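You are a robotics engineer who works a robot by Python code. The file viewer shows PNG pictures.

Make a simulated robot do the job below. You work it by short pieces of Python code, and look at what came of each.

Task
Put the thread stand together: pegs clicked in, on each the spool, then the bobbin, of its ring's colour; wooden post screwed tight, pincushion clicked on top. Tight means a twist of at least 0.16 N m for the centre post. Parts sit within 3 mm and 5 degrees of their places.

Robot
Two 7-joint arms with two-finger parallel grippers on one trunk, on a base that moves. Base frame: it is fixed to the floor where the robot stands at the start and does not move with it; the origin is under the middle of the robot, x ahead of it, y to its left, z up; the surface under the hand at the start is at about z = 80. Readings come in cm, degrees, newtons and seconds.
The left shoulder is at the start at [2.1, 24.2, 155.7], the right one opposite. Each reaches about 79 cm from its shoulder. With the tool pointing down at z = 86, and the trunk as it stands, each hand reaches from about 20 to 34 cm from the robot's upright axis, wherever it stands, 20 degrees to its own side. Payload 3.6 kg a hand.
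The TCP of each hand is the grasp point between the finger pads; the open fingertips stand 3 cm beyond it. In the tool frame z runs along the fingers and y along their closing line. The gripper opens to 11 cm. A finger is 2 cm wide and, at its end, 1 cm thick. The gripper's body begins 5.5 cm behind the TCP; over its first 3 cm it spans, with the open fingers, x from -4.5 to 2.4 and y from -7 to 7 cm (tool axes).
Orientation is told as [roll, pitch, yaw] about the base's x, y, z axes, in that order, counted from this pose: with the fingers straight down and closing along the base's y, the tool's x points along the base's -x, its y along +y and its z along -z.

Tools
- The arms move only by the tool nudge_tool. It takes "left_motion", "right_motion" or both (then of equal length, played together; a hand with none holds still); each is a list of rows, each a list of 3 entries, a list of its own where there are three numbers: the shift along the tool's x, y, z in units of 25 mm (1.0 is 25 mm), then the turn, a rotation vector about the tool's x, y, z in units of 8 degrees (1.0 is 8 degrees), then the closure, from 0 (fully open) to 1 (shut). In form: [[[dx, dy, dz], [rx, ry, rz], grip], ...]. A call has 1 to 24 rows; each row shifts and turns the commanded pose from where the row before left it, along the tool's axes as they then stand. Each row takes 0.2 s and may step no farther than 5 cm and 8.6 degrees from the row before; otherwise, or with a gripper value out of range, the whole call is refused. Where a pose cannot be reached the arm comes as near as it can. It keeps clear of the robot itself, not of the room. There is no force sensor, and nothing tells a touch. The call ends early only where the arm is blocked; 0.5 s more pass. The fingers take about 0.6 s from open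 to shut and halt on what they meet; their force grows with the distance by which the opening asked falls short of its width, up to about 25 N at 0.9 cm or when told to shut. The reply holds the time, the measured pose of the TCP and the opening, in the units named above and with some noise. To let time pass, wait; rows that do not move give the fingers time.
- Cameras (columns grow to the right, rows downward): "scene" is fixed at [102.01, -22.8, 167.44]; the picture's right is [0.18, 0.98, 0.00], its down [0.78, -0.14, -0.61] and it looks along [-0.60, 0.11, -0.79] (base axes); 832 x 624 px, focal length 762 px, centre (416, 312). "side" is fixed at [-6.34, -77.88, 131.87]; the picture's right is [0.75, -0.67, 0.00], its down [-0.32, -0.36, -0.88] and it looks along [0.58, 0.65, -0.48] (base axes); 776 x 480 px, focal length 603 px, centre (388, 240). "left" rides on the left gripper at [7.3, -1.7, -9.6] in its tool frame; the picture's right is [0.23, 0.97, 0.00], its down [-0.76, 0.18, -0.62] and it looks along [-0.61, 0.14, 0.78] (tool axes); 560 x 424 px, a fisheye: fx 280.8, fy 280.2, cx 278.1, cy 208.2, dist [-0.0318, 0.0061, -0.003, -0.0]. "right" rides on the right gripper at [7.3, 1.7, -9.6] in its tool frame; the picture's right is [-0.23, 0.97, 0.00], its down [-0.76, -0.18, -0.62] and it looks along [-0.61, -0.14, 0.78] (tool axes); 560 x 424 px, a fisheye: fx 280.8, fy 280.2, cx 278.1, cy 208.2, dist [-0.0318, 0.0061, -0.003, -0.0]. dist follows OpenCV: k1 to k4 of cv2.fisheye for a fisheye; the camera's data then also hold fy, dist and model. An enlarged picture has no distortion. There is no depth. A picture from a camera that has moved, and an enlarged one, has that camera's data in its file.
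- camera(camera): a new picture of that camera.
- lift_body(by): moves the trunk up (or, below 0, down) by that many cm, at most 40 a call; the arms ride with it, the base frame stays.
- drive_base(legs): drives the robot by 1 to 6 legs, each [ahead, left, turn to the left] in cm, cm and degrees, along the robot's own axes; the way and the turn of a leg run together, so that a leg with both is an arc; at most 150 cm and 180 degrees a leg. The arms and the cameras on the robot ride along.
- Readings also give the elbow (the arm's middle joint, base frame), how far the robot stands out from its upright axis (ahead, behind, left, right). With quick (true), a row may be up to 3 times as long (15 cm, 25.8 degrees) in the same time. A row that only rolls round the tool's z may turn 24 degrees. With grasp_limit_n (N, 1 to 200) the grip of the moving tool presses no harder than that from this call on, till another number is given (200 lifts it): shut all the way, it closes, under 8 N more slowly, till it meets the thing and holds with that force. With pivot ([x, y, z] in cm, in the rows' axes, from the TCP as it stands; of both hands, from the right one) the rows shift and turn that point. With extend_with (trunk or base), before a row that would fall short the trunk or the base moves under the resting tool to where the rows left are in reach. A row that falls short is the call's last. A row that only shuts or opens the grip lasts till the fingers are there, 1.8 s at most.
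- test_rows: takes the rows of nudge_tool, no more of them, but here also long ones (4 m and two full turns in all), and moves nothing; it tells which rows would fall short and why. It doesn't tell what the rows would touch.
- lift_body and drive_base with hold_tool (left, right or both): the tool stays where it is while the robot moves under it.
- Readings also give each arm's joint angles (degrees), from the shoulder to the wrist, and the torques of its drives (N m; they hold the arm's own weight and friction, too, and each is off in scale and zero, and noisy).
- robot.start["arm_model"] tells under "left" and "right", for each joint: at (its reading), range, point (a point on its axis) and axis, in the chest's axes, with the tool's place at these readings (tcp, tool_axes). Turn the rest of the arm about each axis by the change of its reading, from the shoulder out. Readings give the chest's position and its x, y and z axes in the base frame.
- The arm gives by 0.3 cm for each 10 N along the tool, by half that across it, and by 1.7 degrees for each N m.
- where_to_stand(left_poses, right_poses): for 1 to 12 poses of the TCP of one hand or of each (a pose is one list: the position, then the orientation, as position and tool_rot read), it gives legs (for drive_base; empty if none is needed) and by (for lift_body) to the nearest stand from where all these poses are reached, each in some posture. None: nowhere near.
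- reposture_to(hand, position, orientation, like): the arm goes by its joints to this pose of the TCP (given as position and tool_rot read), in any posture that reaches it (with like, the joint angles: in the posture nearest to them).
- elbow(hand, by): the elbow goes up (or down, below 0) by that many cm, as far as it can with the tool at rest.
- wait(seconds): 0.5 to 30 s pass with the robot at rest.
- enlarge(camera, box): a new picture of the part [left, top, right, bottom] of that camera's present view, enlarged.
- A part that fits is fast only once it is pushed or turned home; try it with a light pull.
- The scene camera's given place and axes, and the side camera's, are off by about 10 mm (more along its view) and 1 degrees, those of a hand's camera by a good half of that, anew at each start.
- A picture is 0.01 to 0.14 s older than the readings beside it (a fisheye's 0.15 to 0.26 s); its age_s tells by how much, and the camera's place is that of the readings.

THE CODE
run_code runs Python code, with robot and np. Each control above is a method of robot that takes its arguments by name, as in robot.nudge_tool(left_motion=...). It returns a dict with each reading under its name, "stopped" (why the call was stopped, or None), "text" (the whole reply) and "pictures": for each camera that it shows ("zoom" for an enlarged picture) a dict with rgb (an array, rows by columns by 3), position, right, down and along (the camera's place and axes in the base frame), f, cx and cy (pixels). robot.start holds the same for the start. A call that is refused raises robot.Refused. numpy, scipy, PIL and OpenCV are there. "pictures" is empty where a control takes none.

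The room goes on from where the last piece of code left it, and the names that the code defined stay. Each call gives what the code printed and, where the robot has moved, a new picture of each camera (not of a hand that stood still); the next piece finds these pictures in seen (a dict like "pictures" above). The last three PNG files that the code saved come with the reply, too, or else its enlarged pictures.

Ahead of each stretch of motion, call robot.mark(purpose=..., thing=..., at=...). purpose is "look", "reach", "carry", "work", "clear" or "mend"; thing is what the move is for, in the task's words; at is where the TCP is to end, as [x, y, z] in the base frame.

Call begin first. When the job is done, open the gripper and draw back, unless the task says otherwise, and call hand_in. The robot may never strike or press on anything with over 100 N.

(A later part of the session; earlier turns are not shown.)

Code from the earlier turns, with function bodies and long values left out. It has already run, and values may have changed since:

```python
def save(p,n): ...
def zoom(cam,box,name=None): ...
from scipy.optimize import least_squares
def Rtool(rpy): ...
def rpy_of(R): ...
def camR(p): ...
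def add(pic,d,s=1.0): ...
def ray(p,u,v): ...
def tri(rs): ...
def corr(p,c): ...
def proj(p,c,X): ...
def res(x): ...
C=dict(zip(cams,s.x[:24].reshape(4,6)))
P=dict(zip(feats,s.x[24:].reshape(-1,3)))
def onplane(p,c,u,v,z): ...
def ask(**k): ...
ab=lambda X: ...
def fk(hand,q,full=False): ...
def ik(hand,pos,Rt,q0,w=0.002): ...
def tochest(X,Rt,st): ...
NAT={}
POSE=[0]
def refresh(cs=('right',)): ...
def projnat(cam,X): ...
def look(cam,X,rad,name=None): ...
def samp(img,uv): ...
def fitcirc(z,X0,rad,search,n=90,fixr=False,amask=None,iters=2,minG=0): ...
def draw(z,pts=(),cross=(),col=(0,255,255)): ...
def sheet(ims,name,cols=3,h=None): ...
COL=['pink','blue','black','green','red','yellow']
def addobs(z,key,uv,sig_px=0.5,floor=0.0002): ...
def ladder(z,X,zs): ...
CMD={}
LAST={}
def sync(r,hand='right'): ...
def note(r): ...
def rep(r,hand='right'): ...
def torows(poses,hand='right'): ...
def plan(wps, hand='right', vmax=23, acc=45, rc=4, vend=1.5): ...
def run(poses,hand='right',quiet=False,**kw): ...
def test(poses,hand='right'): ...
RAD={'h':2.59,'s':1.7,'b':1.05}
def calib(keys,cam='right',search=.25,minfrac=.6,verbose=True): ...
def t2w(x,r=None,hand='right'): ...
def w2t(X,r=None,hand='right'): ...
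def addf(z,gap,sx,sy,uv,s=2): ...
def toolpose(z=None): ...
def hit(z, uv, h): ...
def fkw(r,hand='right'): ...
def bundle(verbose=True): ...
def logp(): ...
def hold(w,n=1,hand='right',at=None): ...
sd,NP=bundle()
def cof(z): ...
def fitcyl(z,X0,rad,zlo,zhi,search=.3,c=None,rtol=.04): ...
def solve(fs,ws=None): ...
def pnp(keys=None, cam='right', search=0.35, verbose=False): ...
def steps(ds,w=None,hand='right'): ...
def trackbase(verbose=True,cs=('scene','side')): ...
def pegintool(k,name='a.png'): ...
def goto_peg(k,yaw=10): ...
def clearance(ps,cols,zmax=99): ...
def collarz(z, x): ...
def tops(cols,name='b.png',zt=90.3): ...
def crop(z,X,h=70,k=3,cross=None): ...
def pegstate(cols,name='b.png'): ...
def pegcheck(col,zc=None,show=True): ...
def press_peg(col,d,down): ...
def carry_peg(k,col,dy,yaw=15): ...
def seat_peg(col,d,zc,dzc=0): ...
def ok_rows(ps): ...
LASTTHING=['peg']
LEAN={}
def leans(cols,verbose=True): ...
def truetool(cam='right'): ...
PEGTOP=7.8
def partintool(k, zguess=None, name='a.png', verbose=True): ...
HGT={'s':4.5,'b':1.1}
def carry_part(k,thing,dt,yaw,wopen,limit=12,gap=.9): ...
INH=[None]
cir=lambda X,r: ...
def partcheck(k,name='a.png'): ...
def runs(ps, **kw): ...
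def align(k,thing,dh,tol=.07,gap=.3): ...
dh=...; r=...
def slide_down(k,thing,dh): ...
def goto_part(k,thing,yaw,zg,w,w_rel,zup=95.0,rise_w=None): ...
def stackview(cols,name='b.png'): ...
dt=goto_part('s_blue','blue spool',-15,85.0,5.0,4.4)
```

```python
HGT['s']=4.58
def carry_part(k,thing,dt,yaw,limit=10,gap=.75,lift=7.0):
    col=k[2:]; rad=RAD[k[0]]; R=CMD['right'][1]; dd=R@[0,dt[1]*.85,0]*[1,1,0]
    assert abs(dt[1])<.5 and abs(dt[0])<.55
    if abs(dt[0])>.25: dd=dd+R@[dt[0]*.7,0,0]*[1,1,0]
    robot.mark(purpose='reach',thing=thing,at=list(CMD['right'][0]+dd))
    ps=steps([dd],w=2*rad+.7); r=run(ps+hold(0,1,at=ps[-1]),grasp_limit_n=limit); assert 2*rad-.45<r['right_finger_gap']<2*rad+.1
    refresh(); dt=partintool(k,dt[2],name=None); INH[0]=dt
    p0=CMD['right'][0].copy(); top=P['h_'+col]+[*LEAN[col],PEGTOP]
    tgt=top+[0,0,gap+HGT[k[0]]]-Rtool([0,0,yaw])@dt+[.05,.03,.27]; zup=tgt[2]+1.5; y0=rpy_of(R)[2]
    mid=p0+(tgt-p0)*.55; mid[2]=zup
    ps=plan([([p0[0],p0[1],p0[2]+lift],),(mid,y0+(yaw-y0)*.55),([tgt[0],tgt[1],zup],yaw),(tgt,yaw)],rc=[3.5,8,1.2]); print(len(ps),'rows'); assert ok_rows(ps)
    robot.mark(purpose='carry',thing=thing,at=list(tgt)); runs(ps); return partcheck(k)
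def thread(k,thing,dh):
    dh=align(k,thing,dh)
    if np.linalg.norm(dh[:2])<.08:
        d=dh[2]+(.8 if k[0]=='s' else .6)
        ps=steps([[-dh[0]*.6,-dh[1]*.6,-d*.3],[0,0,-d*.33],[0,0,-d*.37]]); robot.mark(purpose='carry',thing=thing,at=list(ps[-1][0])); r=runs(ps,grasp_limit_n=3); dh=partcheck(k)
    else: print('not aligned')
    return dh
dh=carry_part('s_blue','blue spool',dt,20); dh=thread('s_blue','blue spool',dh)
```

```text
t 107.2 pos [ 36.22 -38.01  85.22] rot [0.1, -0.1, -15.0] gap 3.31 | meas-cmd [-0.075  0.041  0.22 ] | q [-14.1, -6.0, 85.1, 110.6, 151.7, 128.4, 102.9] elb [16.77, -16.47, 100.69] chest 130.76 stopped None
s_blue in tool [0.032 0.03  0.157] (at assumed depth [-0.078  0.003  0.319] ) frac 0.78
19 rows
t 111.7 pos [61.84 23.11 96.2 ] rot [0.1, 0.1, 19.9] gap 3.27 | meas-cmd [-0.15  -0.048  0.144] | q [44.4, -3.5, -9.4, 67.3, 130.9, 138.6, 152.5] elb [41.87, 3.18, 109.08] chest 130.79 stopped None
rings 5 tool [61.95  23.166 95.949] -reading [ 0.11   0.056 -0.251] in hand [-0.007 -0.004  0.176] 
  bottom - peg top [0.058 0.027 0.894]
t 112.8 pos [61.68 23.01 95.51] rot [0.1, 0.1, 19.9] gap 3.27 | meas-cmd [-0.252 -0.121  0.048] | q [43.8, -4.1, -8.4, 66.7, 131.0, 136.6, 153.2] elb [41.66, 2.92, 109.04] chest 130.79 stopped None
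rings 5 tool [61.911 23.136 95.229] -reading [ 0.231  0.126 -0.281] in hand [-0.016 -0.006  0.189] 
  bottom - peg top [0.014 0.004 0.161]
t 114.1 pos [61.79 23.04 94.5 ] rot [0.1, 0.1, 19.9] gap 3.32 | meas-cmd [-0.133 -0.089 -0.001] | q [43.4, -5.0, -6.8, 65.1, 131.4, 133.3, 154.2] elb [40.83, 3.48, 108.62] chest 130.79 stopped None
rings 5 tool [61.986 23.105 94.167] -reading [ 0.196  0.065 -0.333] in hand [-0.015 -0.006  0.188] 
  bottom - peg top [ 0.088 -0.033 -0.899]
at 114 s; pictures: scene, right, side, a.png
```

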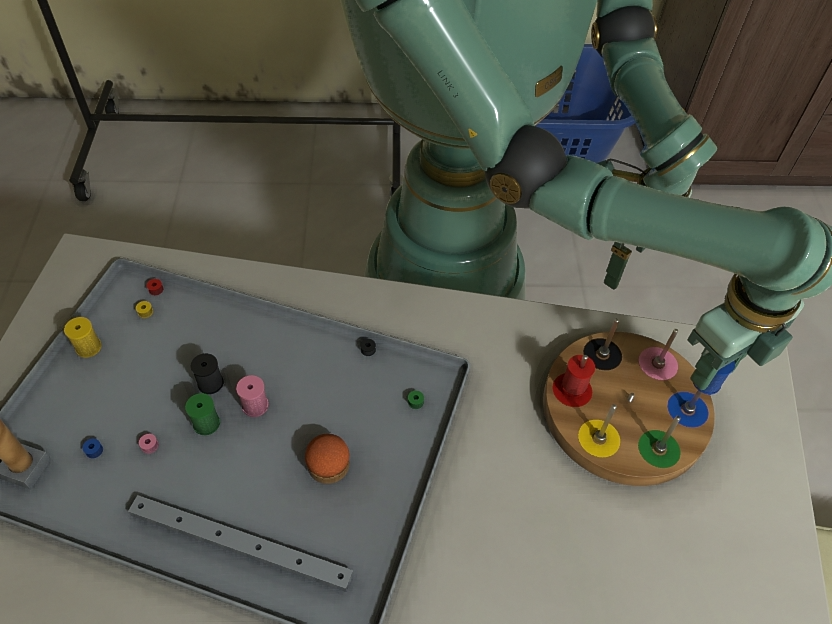

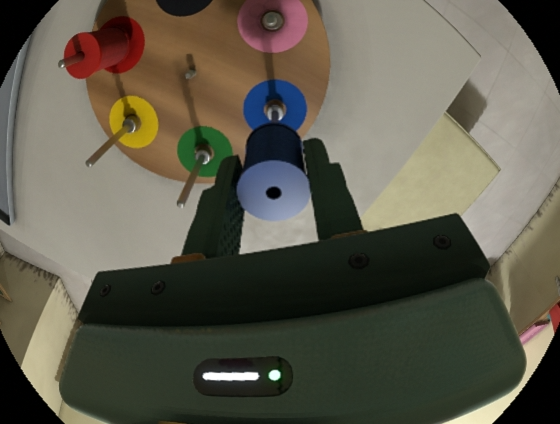

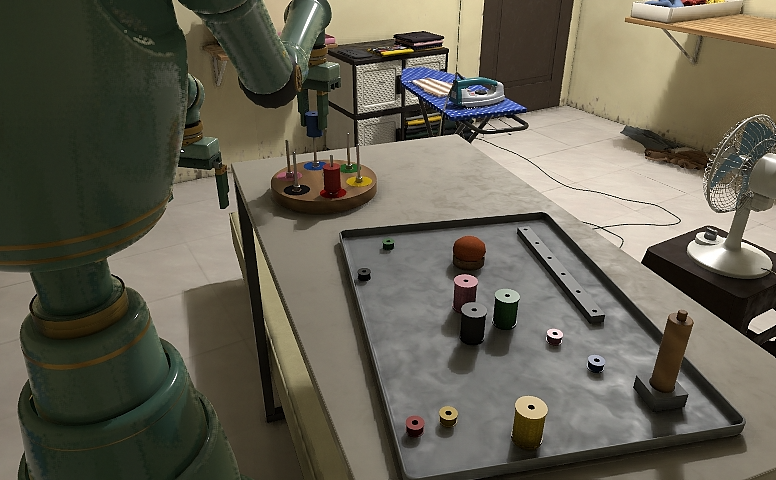

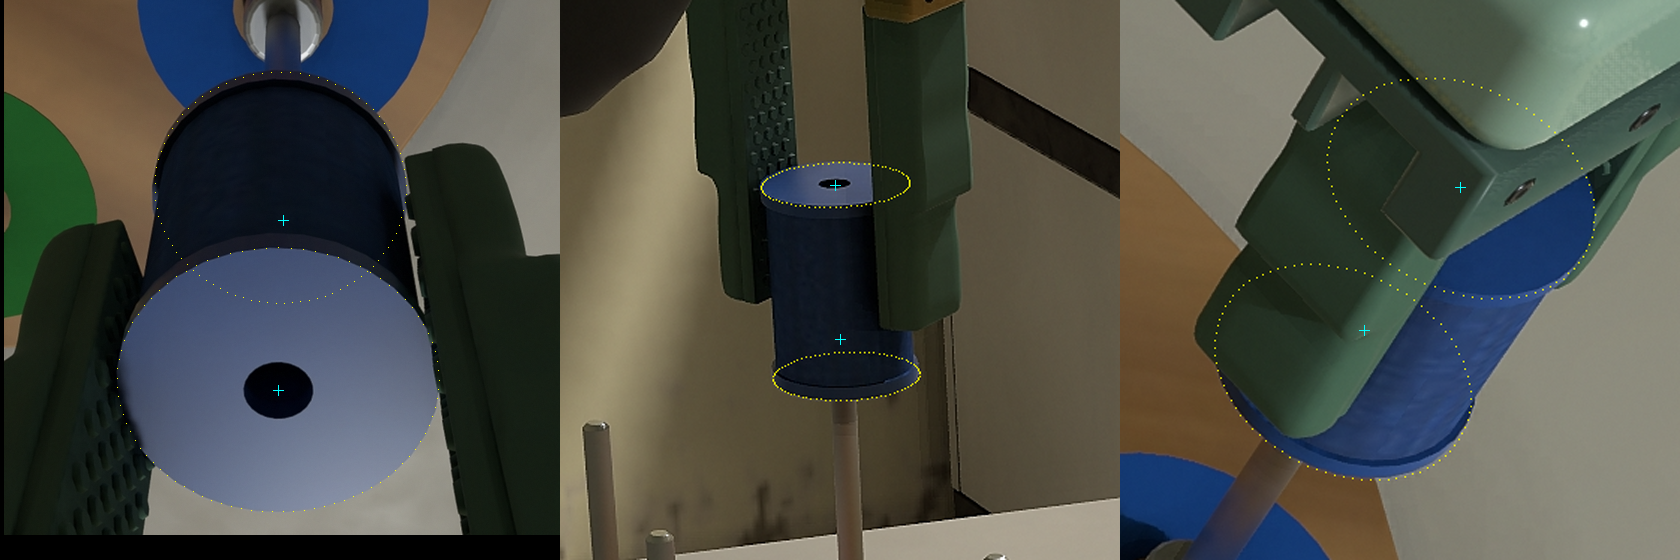

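```python
slide_down('s_blue','blue spool',dh)
dt=goto_part('s_yellow','yellow spool',-25,84.9,5.0,4.4); trackbase(); stackview(['blue']); leans(['yellow'])
dh=carry_part('s_yellow','yellow spool',dt,10); dh=thread('s_yellow','yellow spool',dh)
```

```text
t 115.6 pos [61.71 23.05 88.47] rot [-0.1, -0.2, 19.9] gap 3.32 | meas-cmd [-0.056 -0.07   0.04 ] | q [42.0, -8.2, -0.8, 55.1, 135.8, 115.0, 162.2] elb [39.51, 3.92, 108.33] chest 130.83 stopped None
23 rows
t 121.5 pos [ 36.07 -52.77  84.93] rot [0.2, -0.1, -24.8] gap 5.0 | meas-cmd [-0.328 -0.054  0.03 ] | q [-7.6, 18.2, 106.5, 78.0, 143.8, 122.0, 92.7] elb [26.44, -25.31, 102.9] chest 130.79 stopped None
s_yellow in tool [-0.015  0.154  0.024] (at assumed depth [ 0.016  0.161 -0.021] ) frac 0.94
base shift [ 0.13  -0.077  1.069] n 8 maxres 0.017
yellow [-0.141  0.079] [43, 10]
t 123.4 pos [ 36.33 -52.75  84.95] rot [0.2, -0.1, -24.9] gap 3.27 | meas-cmd [-0.123 -0.152  0.05 ] | q [-7.4, 18.1, 106.3, 78.3, 143.5, 122.3, 92.8] elb [26.49, -25.76, 102.7] chest 130.79 stopped None
s_yellow in tool [ 0.048 -0.001  0.02 ] (at assumed depth [ 0.045 -0.001  0.024] ) frac 0.8
20 rows
t 128.1 pos [63.51 10.63 95.85] rot [-0.2, 0.1, 10.0] gap 3.27 | meas-cmd [ 0.011  0.12  -0.073] | q [32.9, 14.7, -9.9, 87.4, 136.1, 151.5, 151.5] elb [43.29, -7.9, 105.85] chest 130.79 stopped None
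rings 5 tool [63.516 10.647 95.607] -reading [ 0.006  0.017 -0.243] in hand [ 0.041 -0.002  0.01 ] 
  bottom - peg top [0.089 0.155 0.714]
t 129.2 pos [63.34 10.34 95.51] rot [-0.2, 0.2, 10.0] gap 3.27 | meas-cmd [-0.07  -0.015  0.002] | q [32.1, 14.6, -9.3, 87.8, 136.0, 150.9, 151.4] elb [42.71, -8.15, 105.41] chest 130.79 stopped None
rings 5 tool [63.4   10.333 95.22 ] -reading [ 0.06  -0.007 -0.29 ] in hand [ 0.039 -0.003  0.013] 
  bottom - peg top [-0.027 -0.162  0.324]
t 130.1 pos [63.25 10.52 95.45] rot [-0.2, 0.1, 10.1] gap 3.27 | meas-cmd [-0.187  0.002 -0.034] | q [32.4, 15.0, -10.3, 87.5, 137.8, 150.0, 153.1] elb [43.09, -8.16, 105.49] chest 130.78 stopped None
rings 5 tool [63.399 10.599 95.186] -reading [ 0.149  0.079 -0.264] in hand [ 0.032 -0.005  0.024] 
  bottom - peg top [-0.03   0.099  0.28 ]
t 131.0 pos [63.31 10.48 95.43] rot [-0.2, 0.1, 10.0] gap 3.27 | meas-cmd [-0.157  0.061 -0.054] | q [32.3, 15.1, -10.2, 87.5, 137.8, 149.9, 153.1] elb [43.09, -8.16, 105.49] chest 130.78 stopped None
rings 5 tool [63.401 10.494 95.13 ] -reading [ 0.091  0.014 -0.3  ] in hand [ 0.037 -0.003  0.015] 
  bottom - peg top [-0.028 -0.008  0.231]
t 132.3 pos [63.36 10.24 94.22] rot [-0.2, 0.2, 10.0] gap 3.28 | meas-cmd [-0.124 -0.183 -0.233] | q [31.0, 11.6, -6.2, 86.4, 133.8, 148.1, 150.3] elb [41.73, -7.08, 104.82] chest 130.8 stopped None
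rings 5 tool [63.468 10.358 94.011] -reading [ 0.108  0.118 -0.209] in hand [ 0.034 -0.004  0.02 ] 
  bottom - peg top [ 0.038 -0.139 -0.892]
at 132 s; pictures: scene, right, side, b.png, a.png
```

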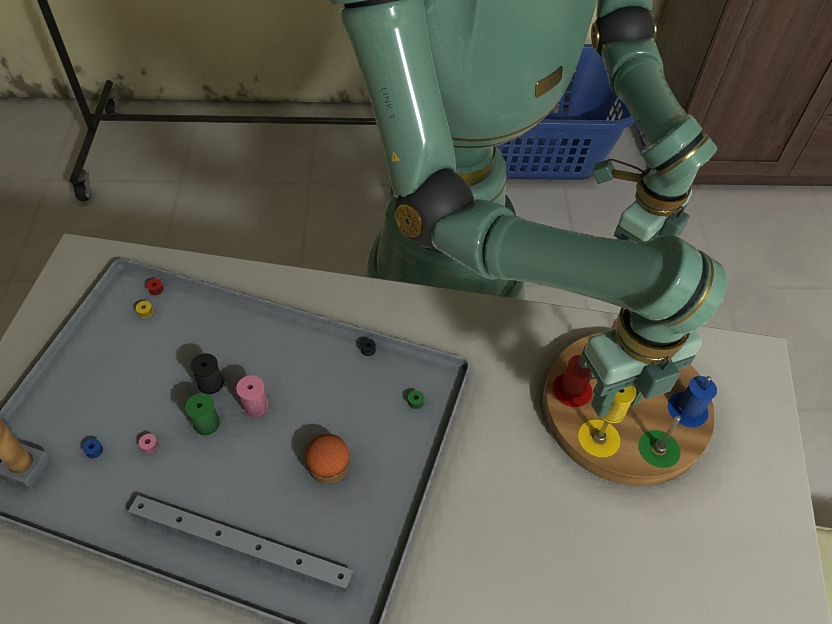

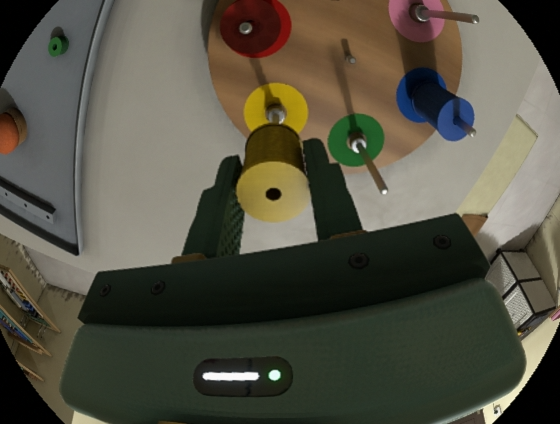

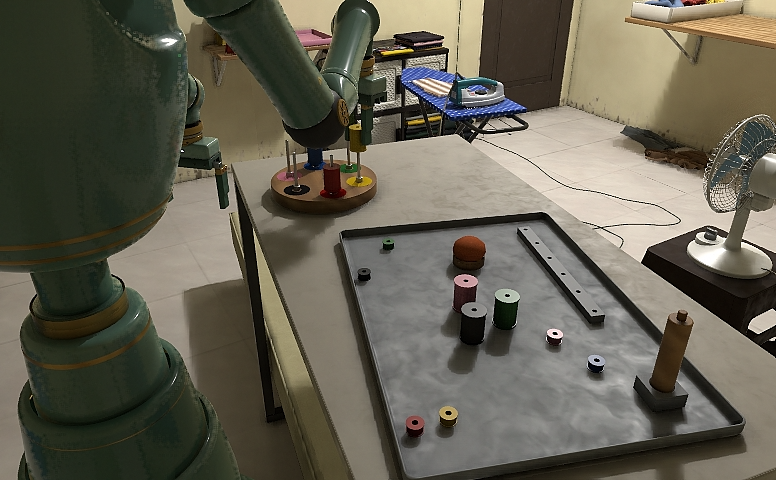

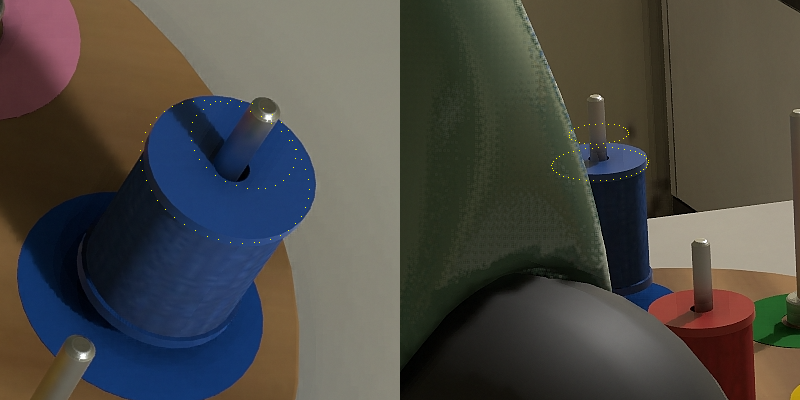

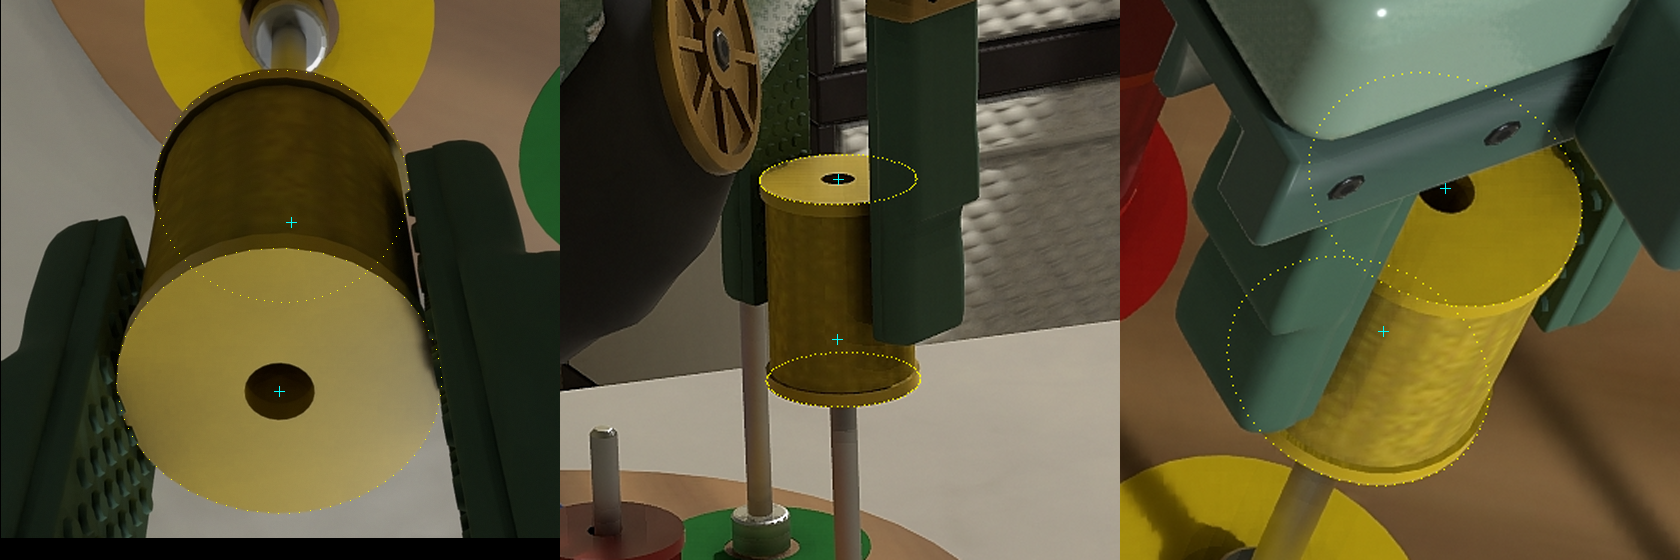

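```python
def align(k,thing,dh,tol=.09,gap=.3):
    for it in range(3):
        if np.linalg.norm(dh[:2])<tol and dh[2]<gap+.55: break
        dz=-max(dh[2]-gap,0); n=np.linalg.norm(dh[:2]); g=max(.55,(n-.08)/n)
        ps=steps([[-dh[0]*g*.6,-dh[1]*g*.6,dz*.6],[-dh[0]*g*.4,-dh[1]*g*.4,dz*.4]]); robot.mark(purpose='carry',thing=thing,at=list(ps[-1][0])); runs(ps); dh=partcheck(k)
    return dh
def thread(k,thing,dh):
    dh=align(k,thing,dh)
    if np.linalg.norm(dh[:2])<.095:
        d=dh[2]+(.8 if k[0]=='s' else .6)
        ps=steps([[-dh[0]*.6,-dh[1]*.6,-d*.3],[0,0,-d*.33],[0,0,-d*.37]]); robot.mark(purpose='carry',thing=thing,at=list(ps[-1][0])); r=runs(ps,grasp_limit_n=3); dh=partcheck(k)
    else: print('not aligned')
    return dh
def slide_down(k,thing,dh):
    col=k[2:]; seat=(.85 if k[0]=='s' else .85+4.58); down=PEGTOP+dh[2]-seat
    tgt=CMD['right'][0]+[*(-LEAN[col]*down/7.8-dh[:2]*.3),-down]; robot.mark(purpose='carry',thing=thing,at=list(tgt))
    r=run(plan([(tgt,)],vmax=8,acc=20,vend=.5),grasp_limit_n=3); return r
slide_down('s_yellow','yellow spool',dh)
dt=goto_part('s_black','black spool',0,84.9,4.8,4.4); trackbase(); stackview(['yellow']); leans(['black'])
dh=carry_part('s_black','black spool',dt,20); dh=thread('s_black','black spool',dh)
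```

```text
t 133.8 pos [63.58 10.4  88.42] rot [-0.2, 0.2, 10.1] gap 3.28 | meas-cmd [-0.002 -0.004  0.025] | q [29.1, 0.3, 7.4, 77.5, 130.3, 129.4, 150.8] elb [38.36, -3.09, 103.93] chest 130.83 stopped None
17 rows
t 139.0 pos [ 45.27 -36.89  84.9 ] rot [-0.1, -0.1, 0.3] gap 4.79 | meas-cmd [ 0.084 -0.09   0.   ] | q [-6.6, 3.3, 77.0, 102.6, 144.3, 129.6, 93.5] elb [23.31, -18.49, 100.16] chest 130.7 stopped None
s_black in tool [ 0.236  0.192 -0.018] (at assumed depth [ 0.271  0.2   -0.07 ] ) frac 0.81
base shift [ 0.13  -0.079  1.051] n 8 maxres 0.011
black [0.026 0.052] [44, 16]
t 140.3 pos [ 45.13 -36.73  84.85] rot [-0.1, 0.0, 0.3] gap 3.37 | meas-cmd [-0.056 -0.093 -0.05 ] | q [-6.5, 3.1, 76.8, 102.8, 144.0, 129.7, 93.6] elb [23.33, -18.15, 99.93] chest 130.7 stopped None
s_black in tool [ 0.226 -0.008 -0.095] (at assumed depth [ 0.173 -0.022 -0.018] ) frac 0.74
16 rows
t 144.2 pos [51.68 15.3  95.66] rot [-0.3, -0.1, 20.0] gap 3.34 | meas-cmd [-0.235 -0.066 -0.143] | q [27.8, 16.6, -28.8, 104.5, 138.5, 159.0, 160.4] elb [40.9, -9.35, 103.98] chest 130.66 stopped None
rings 4 tool [51.743 15.369 95.491] -reading [ 0.063  0.069 -0.169] in hand [ 0.209 -0.006 -0.1  ] 
  bottom - peg top [-0.095  0.032  0.713]
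t 145.3 pos [51.89 15.49 95.24] rot [-0.2, -0.1, 20.0] gap 3.34 | meas-cmd [-0.077  0.142 -0.15 ] | q [27.4, 15.8, -27.9, 103.6, 138.3, 157.8, 160.1] elb [40.92, -9.27, 103.82] chest 130.66 stopped None
rings 4 tool [51.941 15.496 95.11 ] -reading [ 0.051  0.006 -0.13 ] in hand [ 0.212 -0.006 -0.103] 
  bottom - peg top [0.106 0.149 0.335]
t 146.4 pos [51.8  15.3  95.33] rot [-0.2, -0.1, 20.0] gap 3.34 | meas-cmd [-0.107  0.035 -0.025] | q [27.3, 15.8, -27.8, 103.7, 138.3, 157.7, 160.1] elb [40.82, -9.29, 103.71] chest 130.66 stopped None
rings 5 tool [51.954 15.393 95.049] -reading [ 0.154  0.093 -0.281] in hand [ 0.211 -0.005 -0.102] 
  bottom - peg top [0.117 0.05  0.273]
t 147.5 pos [51.85 15.32 95.14] rot [-0.2, -0.1, 20.0] gap 3.34 | meas-cmd [ 0.007  0.083 -0.215] | q [27.2, 15.7, -27.8, 103.7, 138.3, 157.6, 160.2] elb [40.82, -9.29, 103.71] chest 130.66 stopped None
rings 4 tool [51.883 15.43  94.972] -reading [ 0.033  0.11  -0.168] in hand [ 0.215 -0.005 -0.107] 
  bottom - peg top [0.048 0.088 0.201]
not aligned
at 148 s; pictures: scene, right, side, b.png, a.png
```

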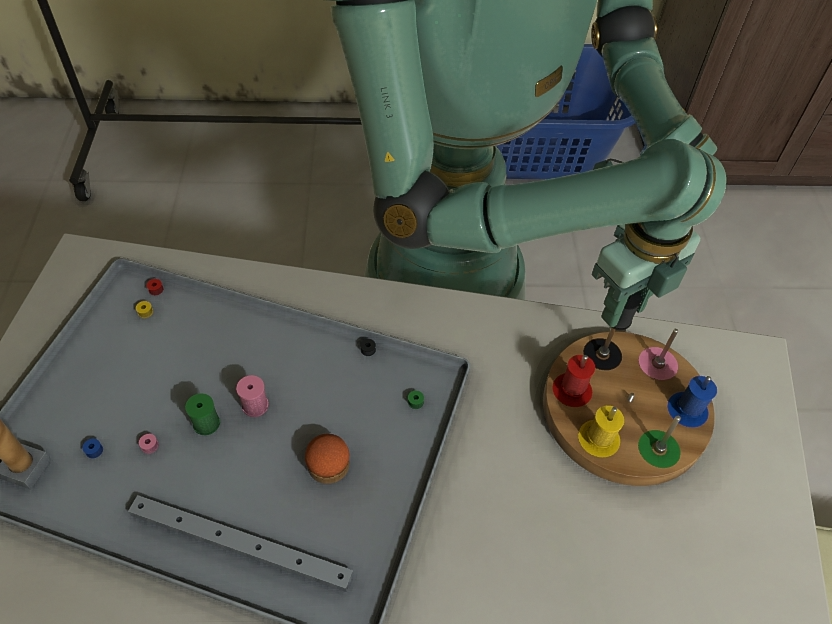

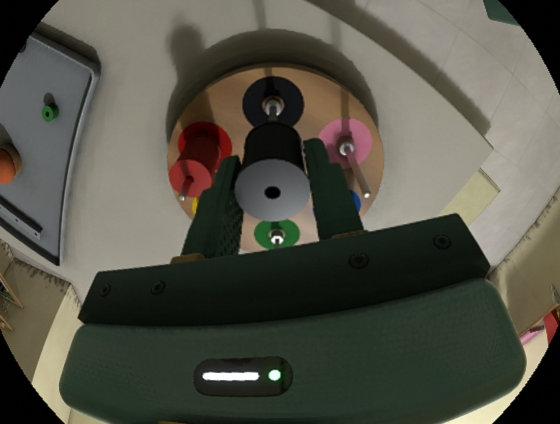

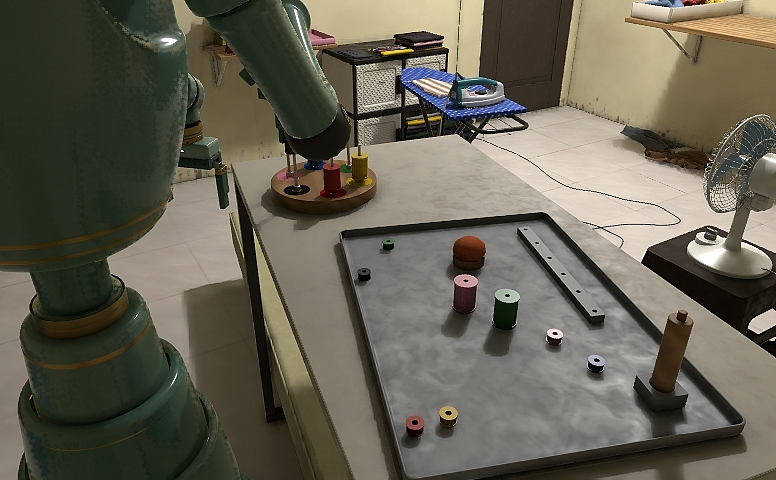

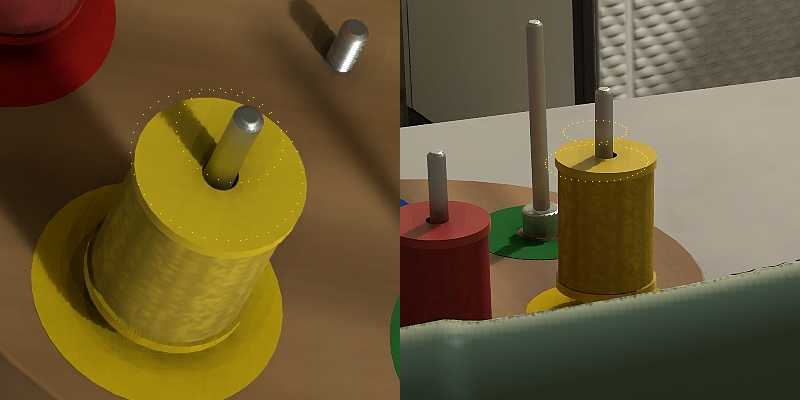

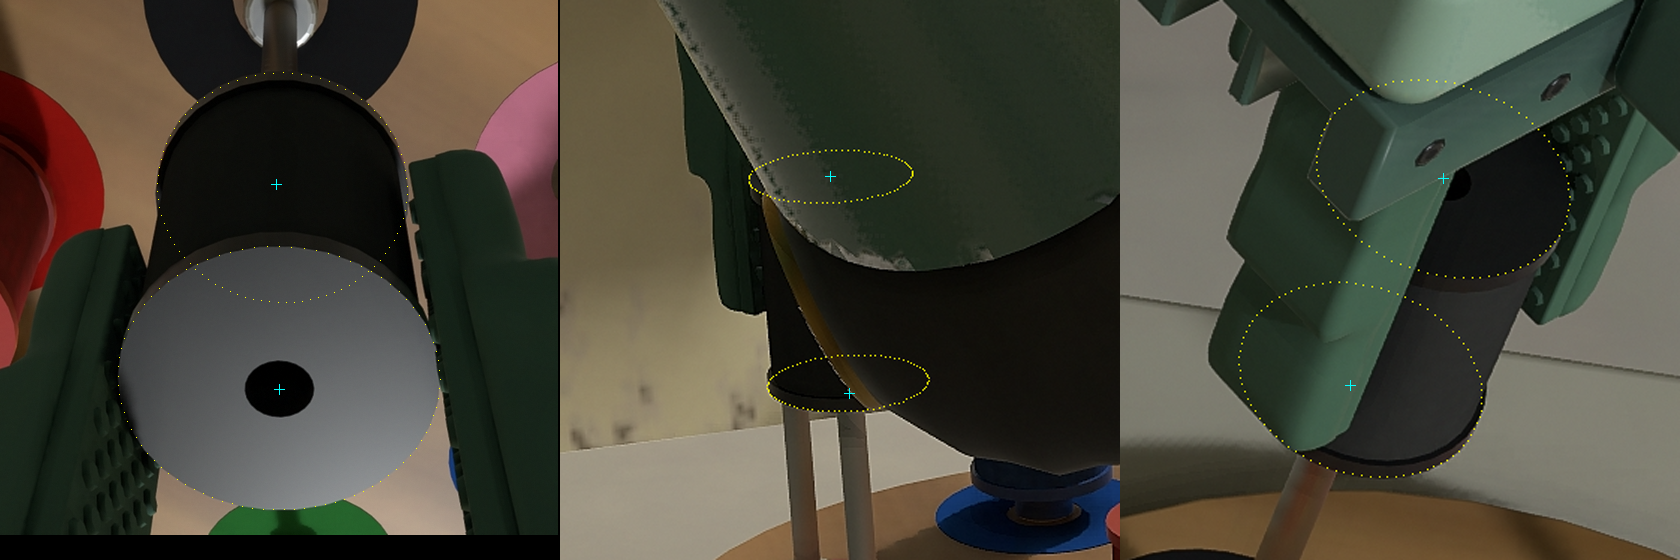

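```python
def enter(k,thing,dh):
    d=dh[2]+(.8 if k[0]=='s' else .6)
    ps=steps([[-dh[0]*.8,-dh[1]*.8,-min(dh[2]*.6,d*.3)],[0,0,-d*.35],[0,0,-d*.45]]); robot.mark(purpose='carry',thing=thing,at=list(ps[-1][0])); r=runs(ps,grasp_limit_n=3); return partcheck(k)
def thread(k,thing,dh):
    dh=align(k,thing,dh,tol=.115)
    if np.linalg.norm(dh[:2])<.115: return enter(k,thing,dh)
    print('not aligned'); return dh
dh=enter('s_black','black spool',dh)
```

```text
t 148.8 pos [51.71 15.12 94.3 ] rot [-0.3, 0.1, 20.0] gap 3.37 | meas-cmd [-0.095 -0.047 -0.134] | q [24.9, 13.3, -25.1, 103.2, 134.5, 157.3, 156.9] elb [39.15, -8.97, 102.83] chest 130.84 stopped None
rings 4 tool [51.804 15.226 94.113] -reading [ 0.094  0.106 -0.187] in hand [ 0.207 -0.006 -0.096] 
  bottom - peg top [-0.032 -0.116 -0.669]
at 149 s; pictures: scene, right, side, a.png
```

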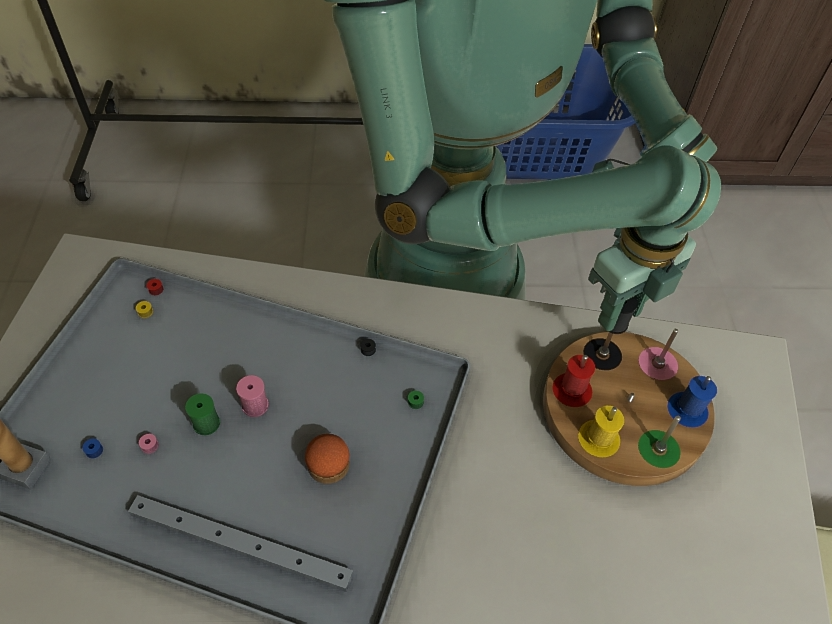

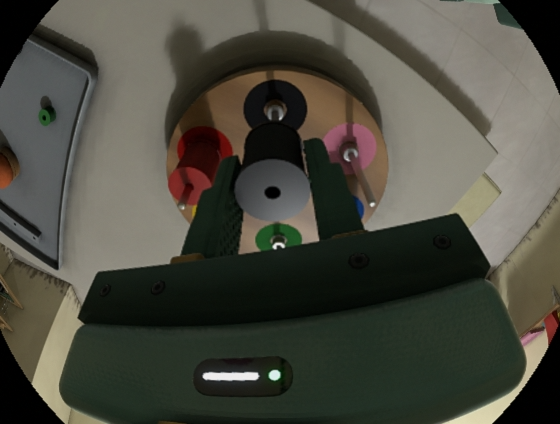

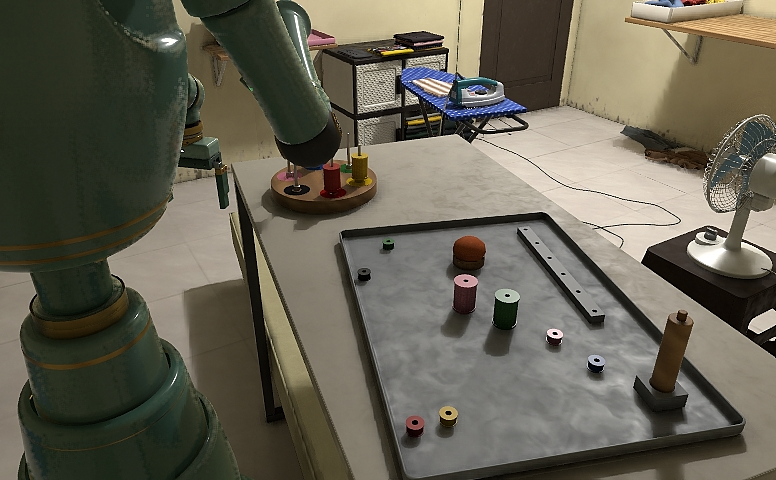

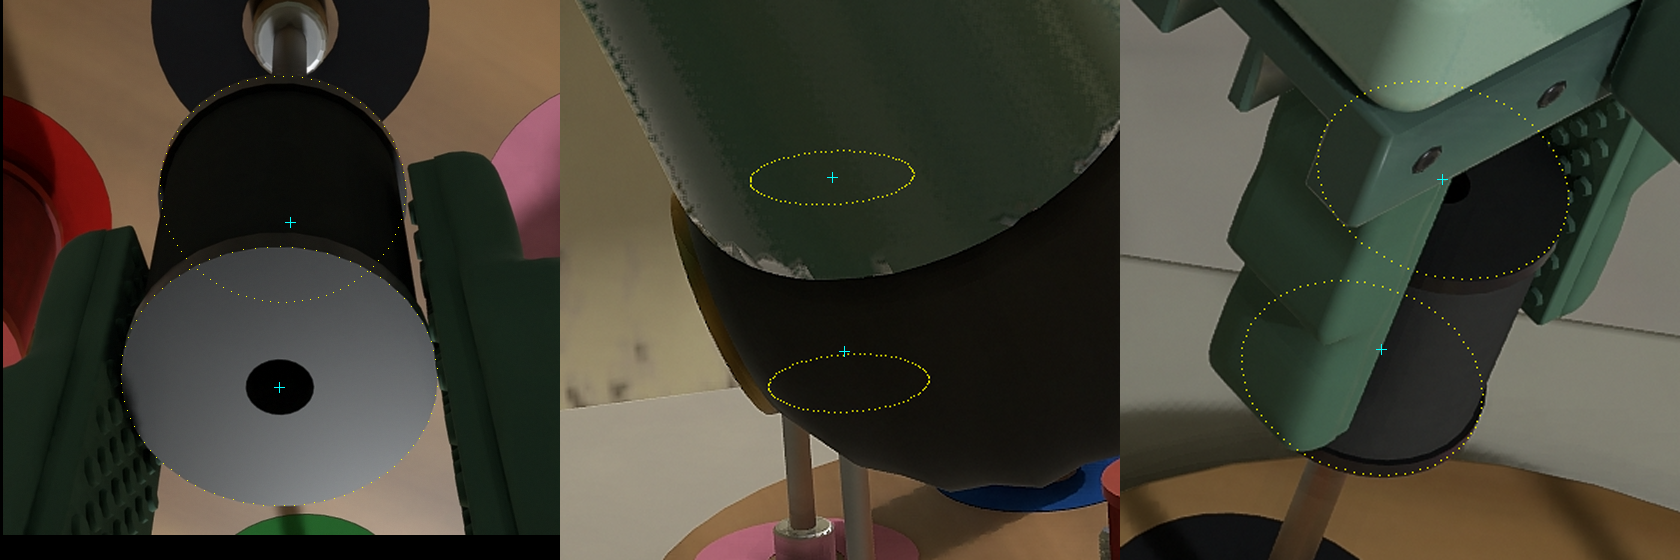

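```python
slide_down('s_black','black spool',dh)
dt=goto_part('s_green','green spool',-25,84.9,4.8,4.4); trackbase(); stackview(['black']); leans(['green','pink'])
dh=carry_part('s_green','green spool',dt,15); dh=thread('s_green','green spool',dh)
```

```text
t 150.3 pos [51.76 15.09 88.06] rot [0.0, -0.1, 20.0] gap 3.37 | meas-cmd [-0.034 -0.07  -0.093] | q [16.3, -2.7, -9.3, 95.2, 126.3, 138.6, 151.3] elb [31.61, -4.58, 100.72] chest 130.83 stopped None
17 rows
t 155.4 pos [ 51.06 -37.35  85.11] rot [0.0, 0.1, -24.7] gap 4.83 | meas-cmd [-0.057  0.231  0.21 ] | q [-2.1, 11.4, 72.7, 93.5, 142.7, 128.9, 122.4] elb [27.95, -20.32, 100.94] chest 130.82 stopped None
s_green in tool [ 0.06  -0.087  0.192] (at assumed depth [ 0.095 -0.077  0.141] ) frac 0.88
base shift [ 0.129 -0.079  1.057] n 6 maxres 0.011
green [-0.077 -0.007] [9, 20]
pink [0.066 0.032] [3, 40]
t 156.6 pos [ 50.99 -37.74  85.08] rot [0.0, 0.1, -24.7] gap 3.31 | meas-cmd [-0.096 -0.092  0.18 ] | q [-2.0, 11.6, 73.0, 93.0, 142.8, 128.6, 122.2] elb [28.25, -20.14, 100.64] chest 130.82 stopped None
s_green in tool [0.095 0.001 0.035] (at assumed depth [-0.013 -0.027  0.192] ) frac 0.77
17 rows
t 160.7 pos [66.18 17.38 95.74] rot [-0.3, 0.0, 15.1] gap 3.32 | meas-cmd [-0.207  0.058 -0.193] | q [44.0, 2.2, -3.8, 67.4, 131.6, 137.9, 150.0] elb [43.54, 0.22, 108.67] chest 130.88 stopped None
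rings 3 tool [66.432 17.358 95.628] -reading [ 0.252 -0.022 -0.112] in hand [0.093 0.002 0.021] 
  bottom - peg top [0.108 0.05  0.728]
t 161.8 pos [66.18 17.28 95.36] rot [-0.3, 0.0, 15.1] gap 3.32 | meas-cmd [-0.148 -0.014 -0.145] | q [43.6, 1.9, -3.4, 67.3, 131.7, 137.1, 150.3] elb [43.55, 0.36, 108.48] chest 130.88 stopped None
rings 3 tool [66.353 17.335 95.224] -reading [ 0.173  0.055 -0.136] in hand [0.094 0.002 0.02 ] 
  bottom - peg top [0.026 0.018 0.325]
t 163.1 pos [66.19 17.3  94.24] rot [-0.3, 0.1, 15.1] gap 3.32 | meas-cmd [-0.117  0.02  -0.17 ] | q [43.1, 0.7, -1.5, 65.6, 132.1, 133.4, 151.6] elb [43.2, 0.27, 108.58] chest 130.88 stopped None
rings 3 tool [66.328 17.372 94.021] -reading [ 0.138  0.072 -0.219] in hand [0.096 0.003 0.017] 
  bottom - peg top [ 0.004  0.06  -0.874]
at 163 s; pictures: scene, right, side, b.png, a.png
```

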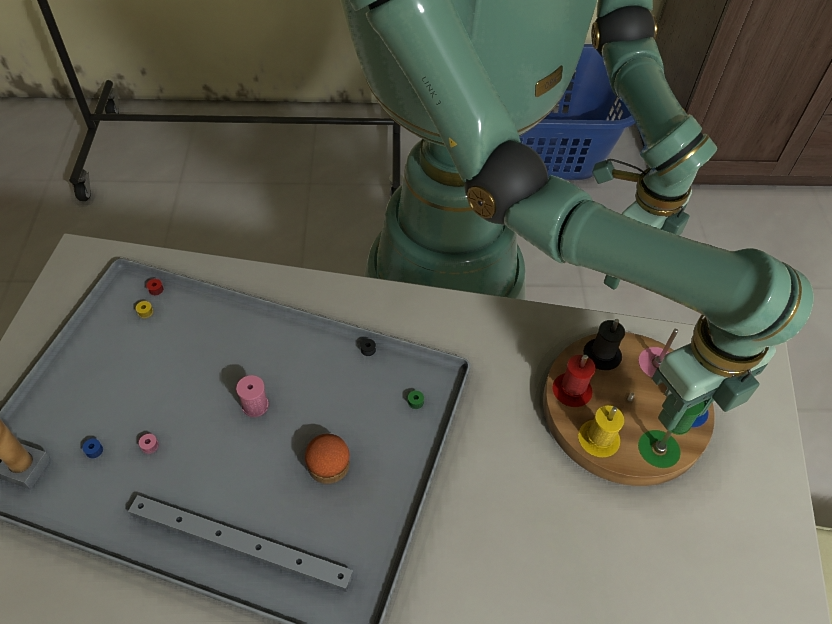

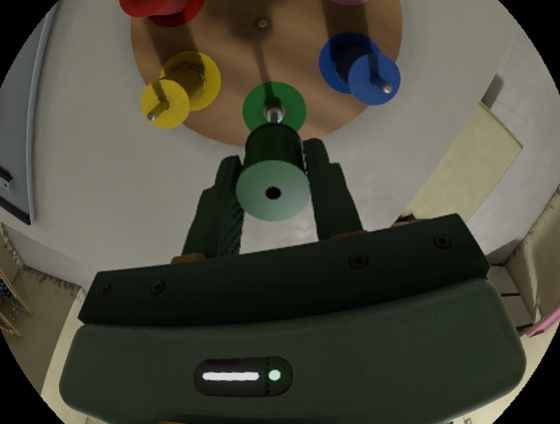

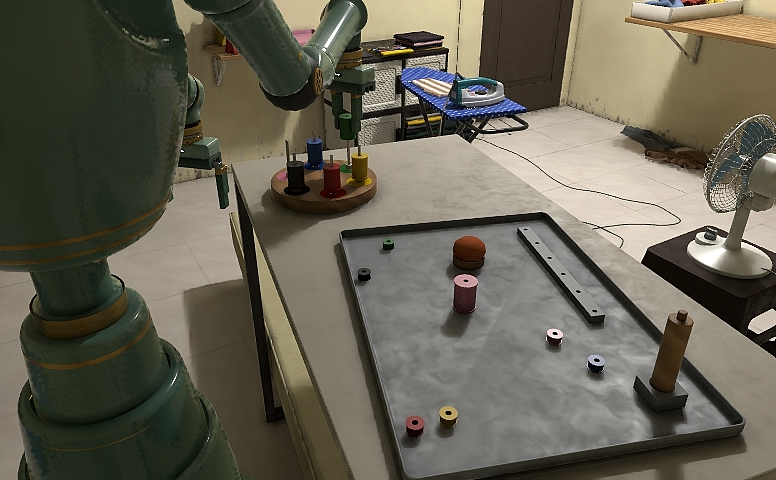

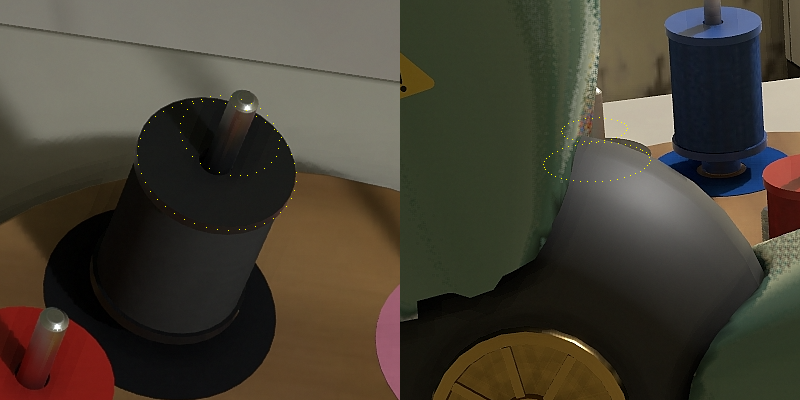

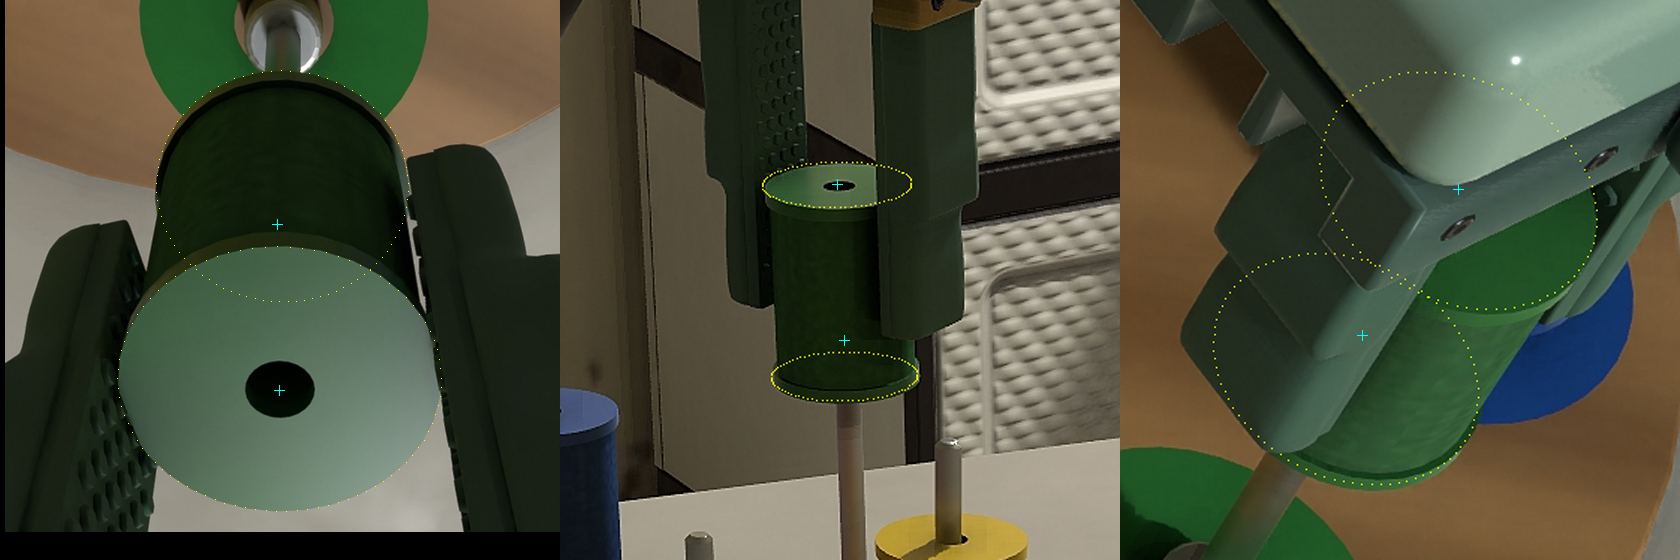

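```python
RAD['t']=1.7; MARKS=[]
def landmarks(cols,verbose=True):
    for c in cols:
        X0=P['h_'+c]+[0,0,5.43]; rs=[]
        for cam in('scene','side'):
            z=look(cam,X0,2); best=None
            for off in ([0,0],[.15,0],[-.15,0],[0,.15],[0,-.15]):
                try: f=fitcirc(z,X0+[*off,0],1.7,.15,iters=3,fixr=True)
                except Exception: f=None
                if f and (best is None or f['frac']>best['frac']): best=f
            rs.append((z,best))
        (z1,f1),(z2,f2)=rs; X=f1['X'] if f1 and f1['frac']>.45 else None; X3=None
        if X is not None and f2 and f2['frac']>.4:
            rr=[]
            for z,f in rs: o,_=corr(z,C[z['cam']]); d=f['X']-o; rr.append((o,d/np.linalg.norm(d)))
            X3=tri(rr)
            if abs(X3[2]-X0[2])<.15: X=X3
        if X is not None:
            P['t_'+c]=X
            if 't_'+c not in MARKS: MARKS.append('t_'+c)
        if verbose: print(c,None if X is None else X-P['h_'+c],None if X3 is None else X3-P['h_'+c],[f and round(f['frac'],2) for z,f in rs])
_pnp0=pnp
def pnp(keys=None,cam='right',search=.35,verbose=False):
    keys=keys or ['h_'+c for c in COL]+MARKS; obs=[]
    for k in keys:
        uv,d=projnat(cam,P[k]); Hh,W=NAT[cam]['rgb'].shape[:2]
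        if not(15<uv[0]<W-15 and 8<uv[1]<250): continue
        z=look(cam,P[k],RAD[k[0]]*1.3); best=None
        for off in ([[0,0]] if k[0]=='h' else [[0,0],[.2,0],[-.2,0],[0,.2],[0,-.2]]):
            try: f=fitcirc(z,P[k]+[*off,0],RAD[k[0]],search if k[0]=='h' else .25,iters=3)
            except Exception as e: f=None
            if f and (best is None or f['frac']>best['frac']): best=f
        f=best
        if f and f['frac']>.45 and abs(f['r']/RAD[k[0]]-1)<.035: obs.append((z,k,f))
    def rs(n): return np.concatenate([(proj(z,C[cam]+n,P[k])-f['uv'])/z['f']/((.0004 if f['frac']>.75 else .001) if k[0]=='h' else .0015) for z,k,f in obs]+[(n-[0,0,.2,0,0,0])/[.15,.15,.15,.08,.08,.08]])
    s=least_squares(rs,np.zeros(6),loss='soft_l1',f_scale=2); NP[(cam,POSE[0])]=s.x
    if verbose: print('pnp',[k for z,k,f in obs],s.x,np.abs(s.fun).max().round(1))
    return obs
slide_down('s_green','green spool',dh)
dt=goto_part('s_pink','pink spool',0,84.9,5.0,4.4); trackbase(); stackview(['green']); leans(['pink']); landmarks(['red','blue','yellow','black','green'])
```

```text
t 164.6 pos [66.34 17.36 88.29] rot [-0.3, 0.0, 15.1] gap 3.32 | meas-cmd [-0.025  0.093 -0.044] | q [42.6, -4.3, 8.3, 55.3, 133.0, 115.0, 157.2] elb [41.71, 2.16, 108.28] chest 130.85 stopped None
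17 rows
t 169.8 pos [ 49.84 -31.28  84.78] rot [-0.2, 0.0, 0.1] gap 5.01 | meas-cmd [ 0.219  0.024 -0.12 ] | q [-7.0, 4.7, 63.3, 104.0, 145.0, 129.4, 108.0] elb [24.19, -18.3, 99.99] chest 130.82 stopped None
s_pink in tool [ 0.328 -0.004 -0.164] (at assumed depth [ 0.345  0.    -0.189] ) frac 0.99
base shift [ 0.129 -0.078  1.065] n 8 maxres 0.011
pink [0.063 0.027] [37, 40]
red [-0.052  0.075  5.547] [-0.052  0.075  5.547] [np.float64(0.9), np.float64(0.66)]
blue [0.097 0.105 5.49 ] [0.097 0.105 5.49 ] [np.float64(0.93), np.float64(0.6)]
yellow [0.137 0.043 5.458] [0.137 0.043 5.458] [np.float64(0.62), np.float64(0.43)]
black [ 0.037 -0.042  5.522] [ 0.037 -0.042  5.522] [np.float64(0.9), np.float64(0.61)]
green [0.093 0.055 5.506] [0.093 0.055 5.506] [np.float64(0.87), np.float64(0.54)]
at 170 s; pictures: scene, right, side, a.png, b.png
```

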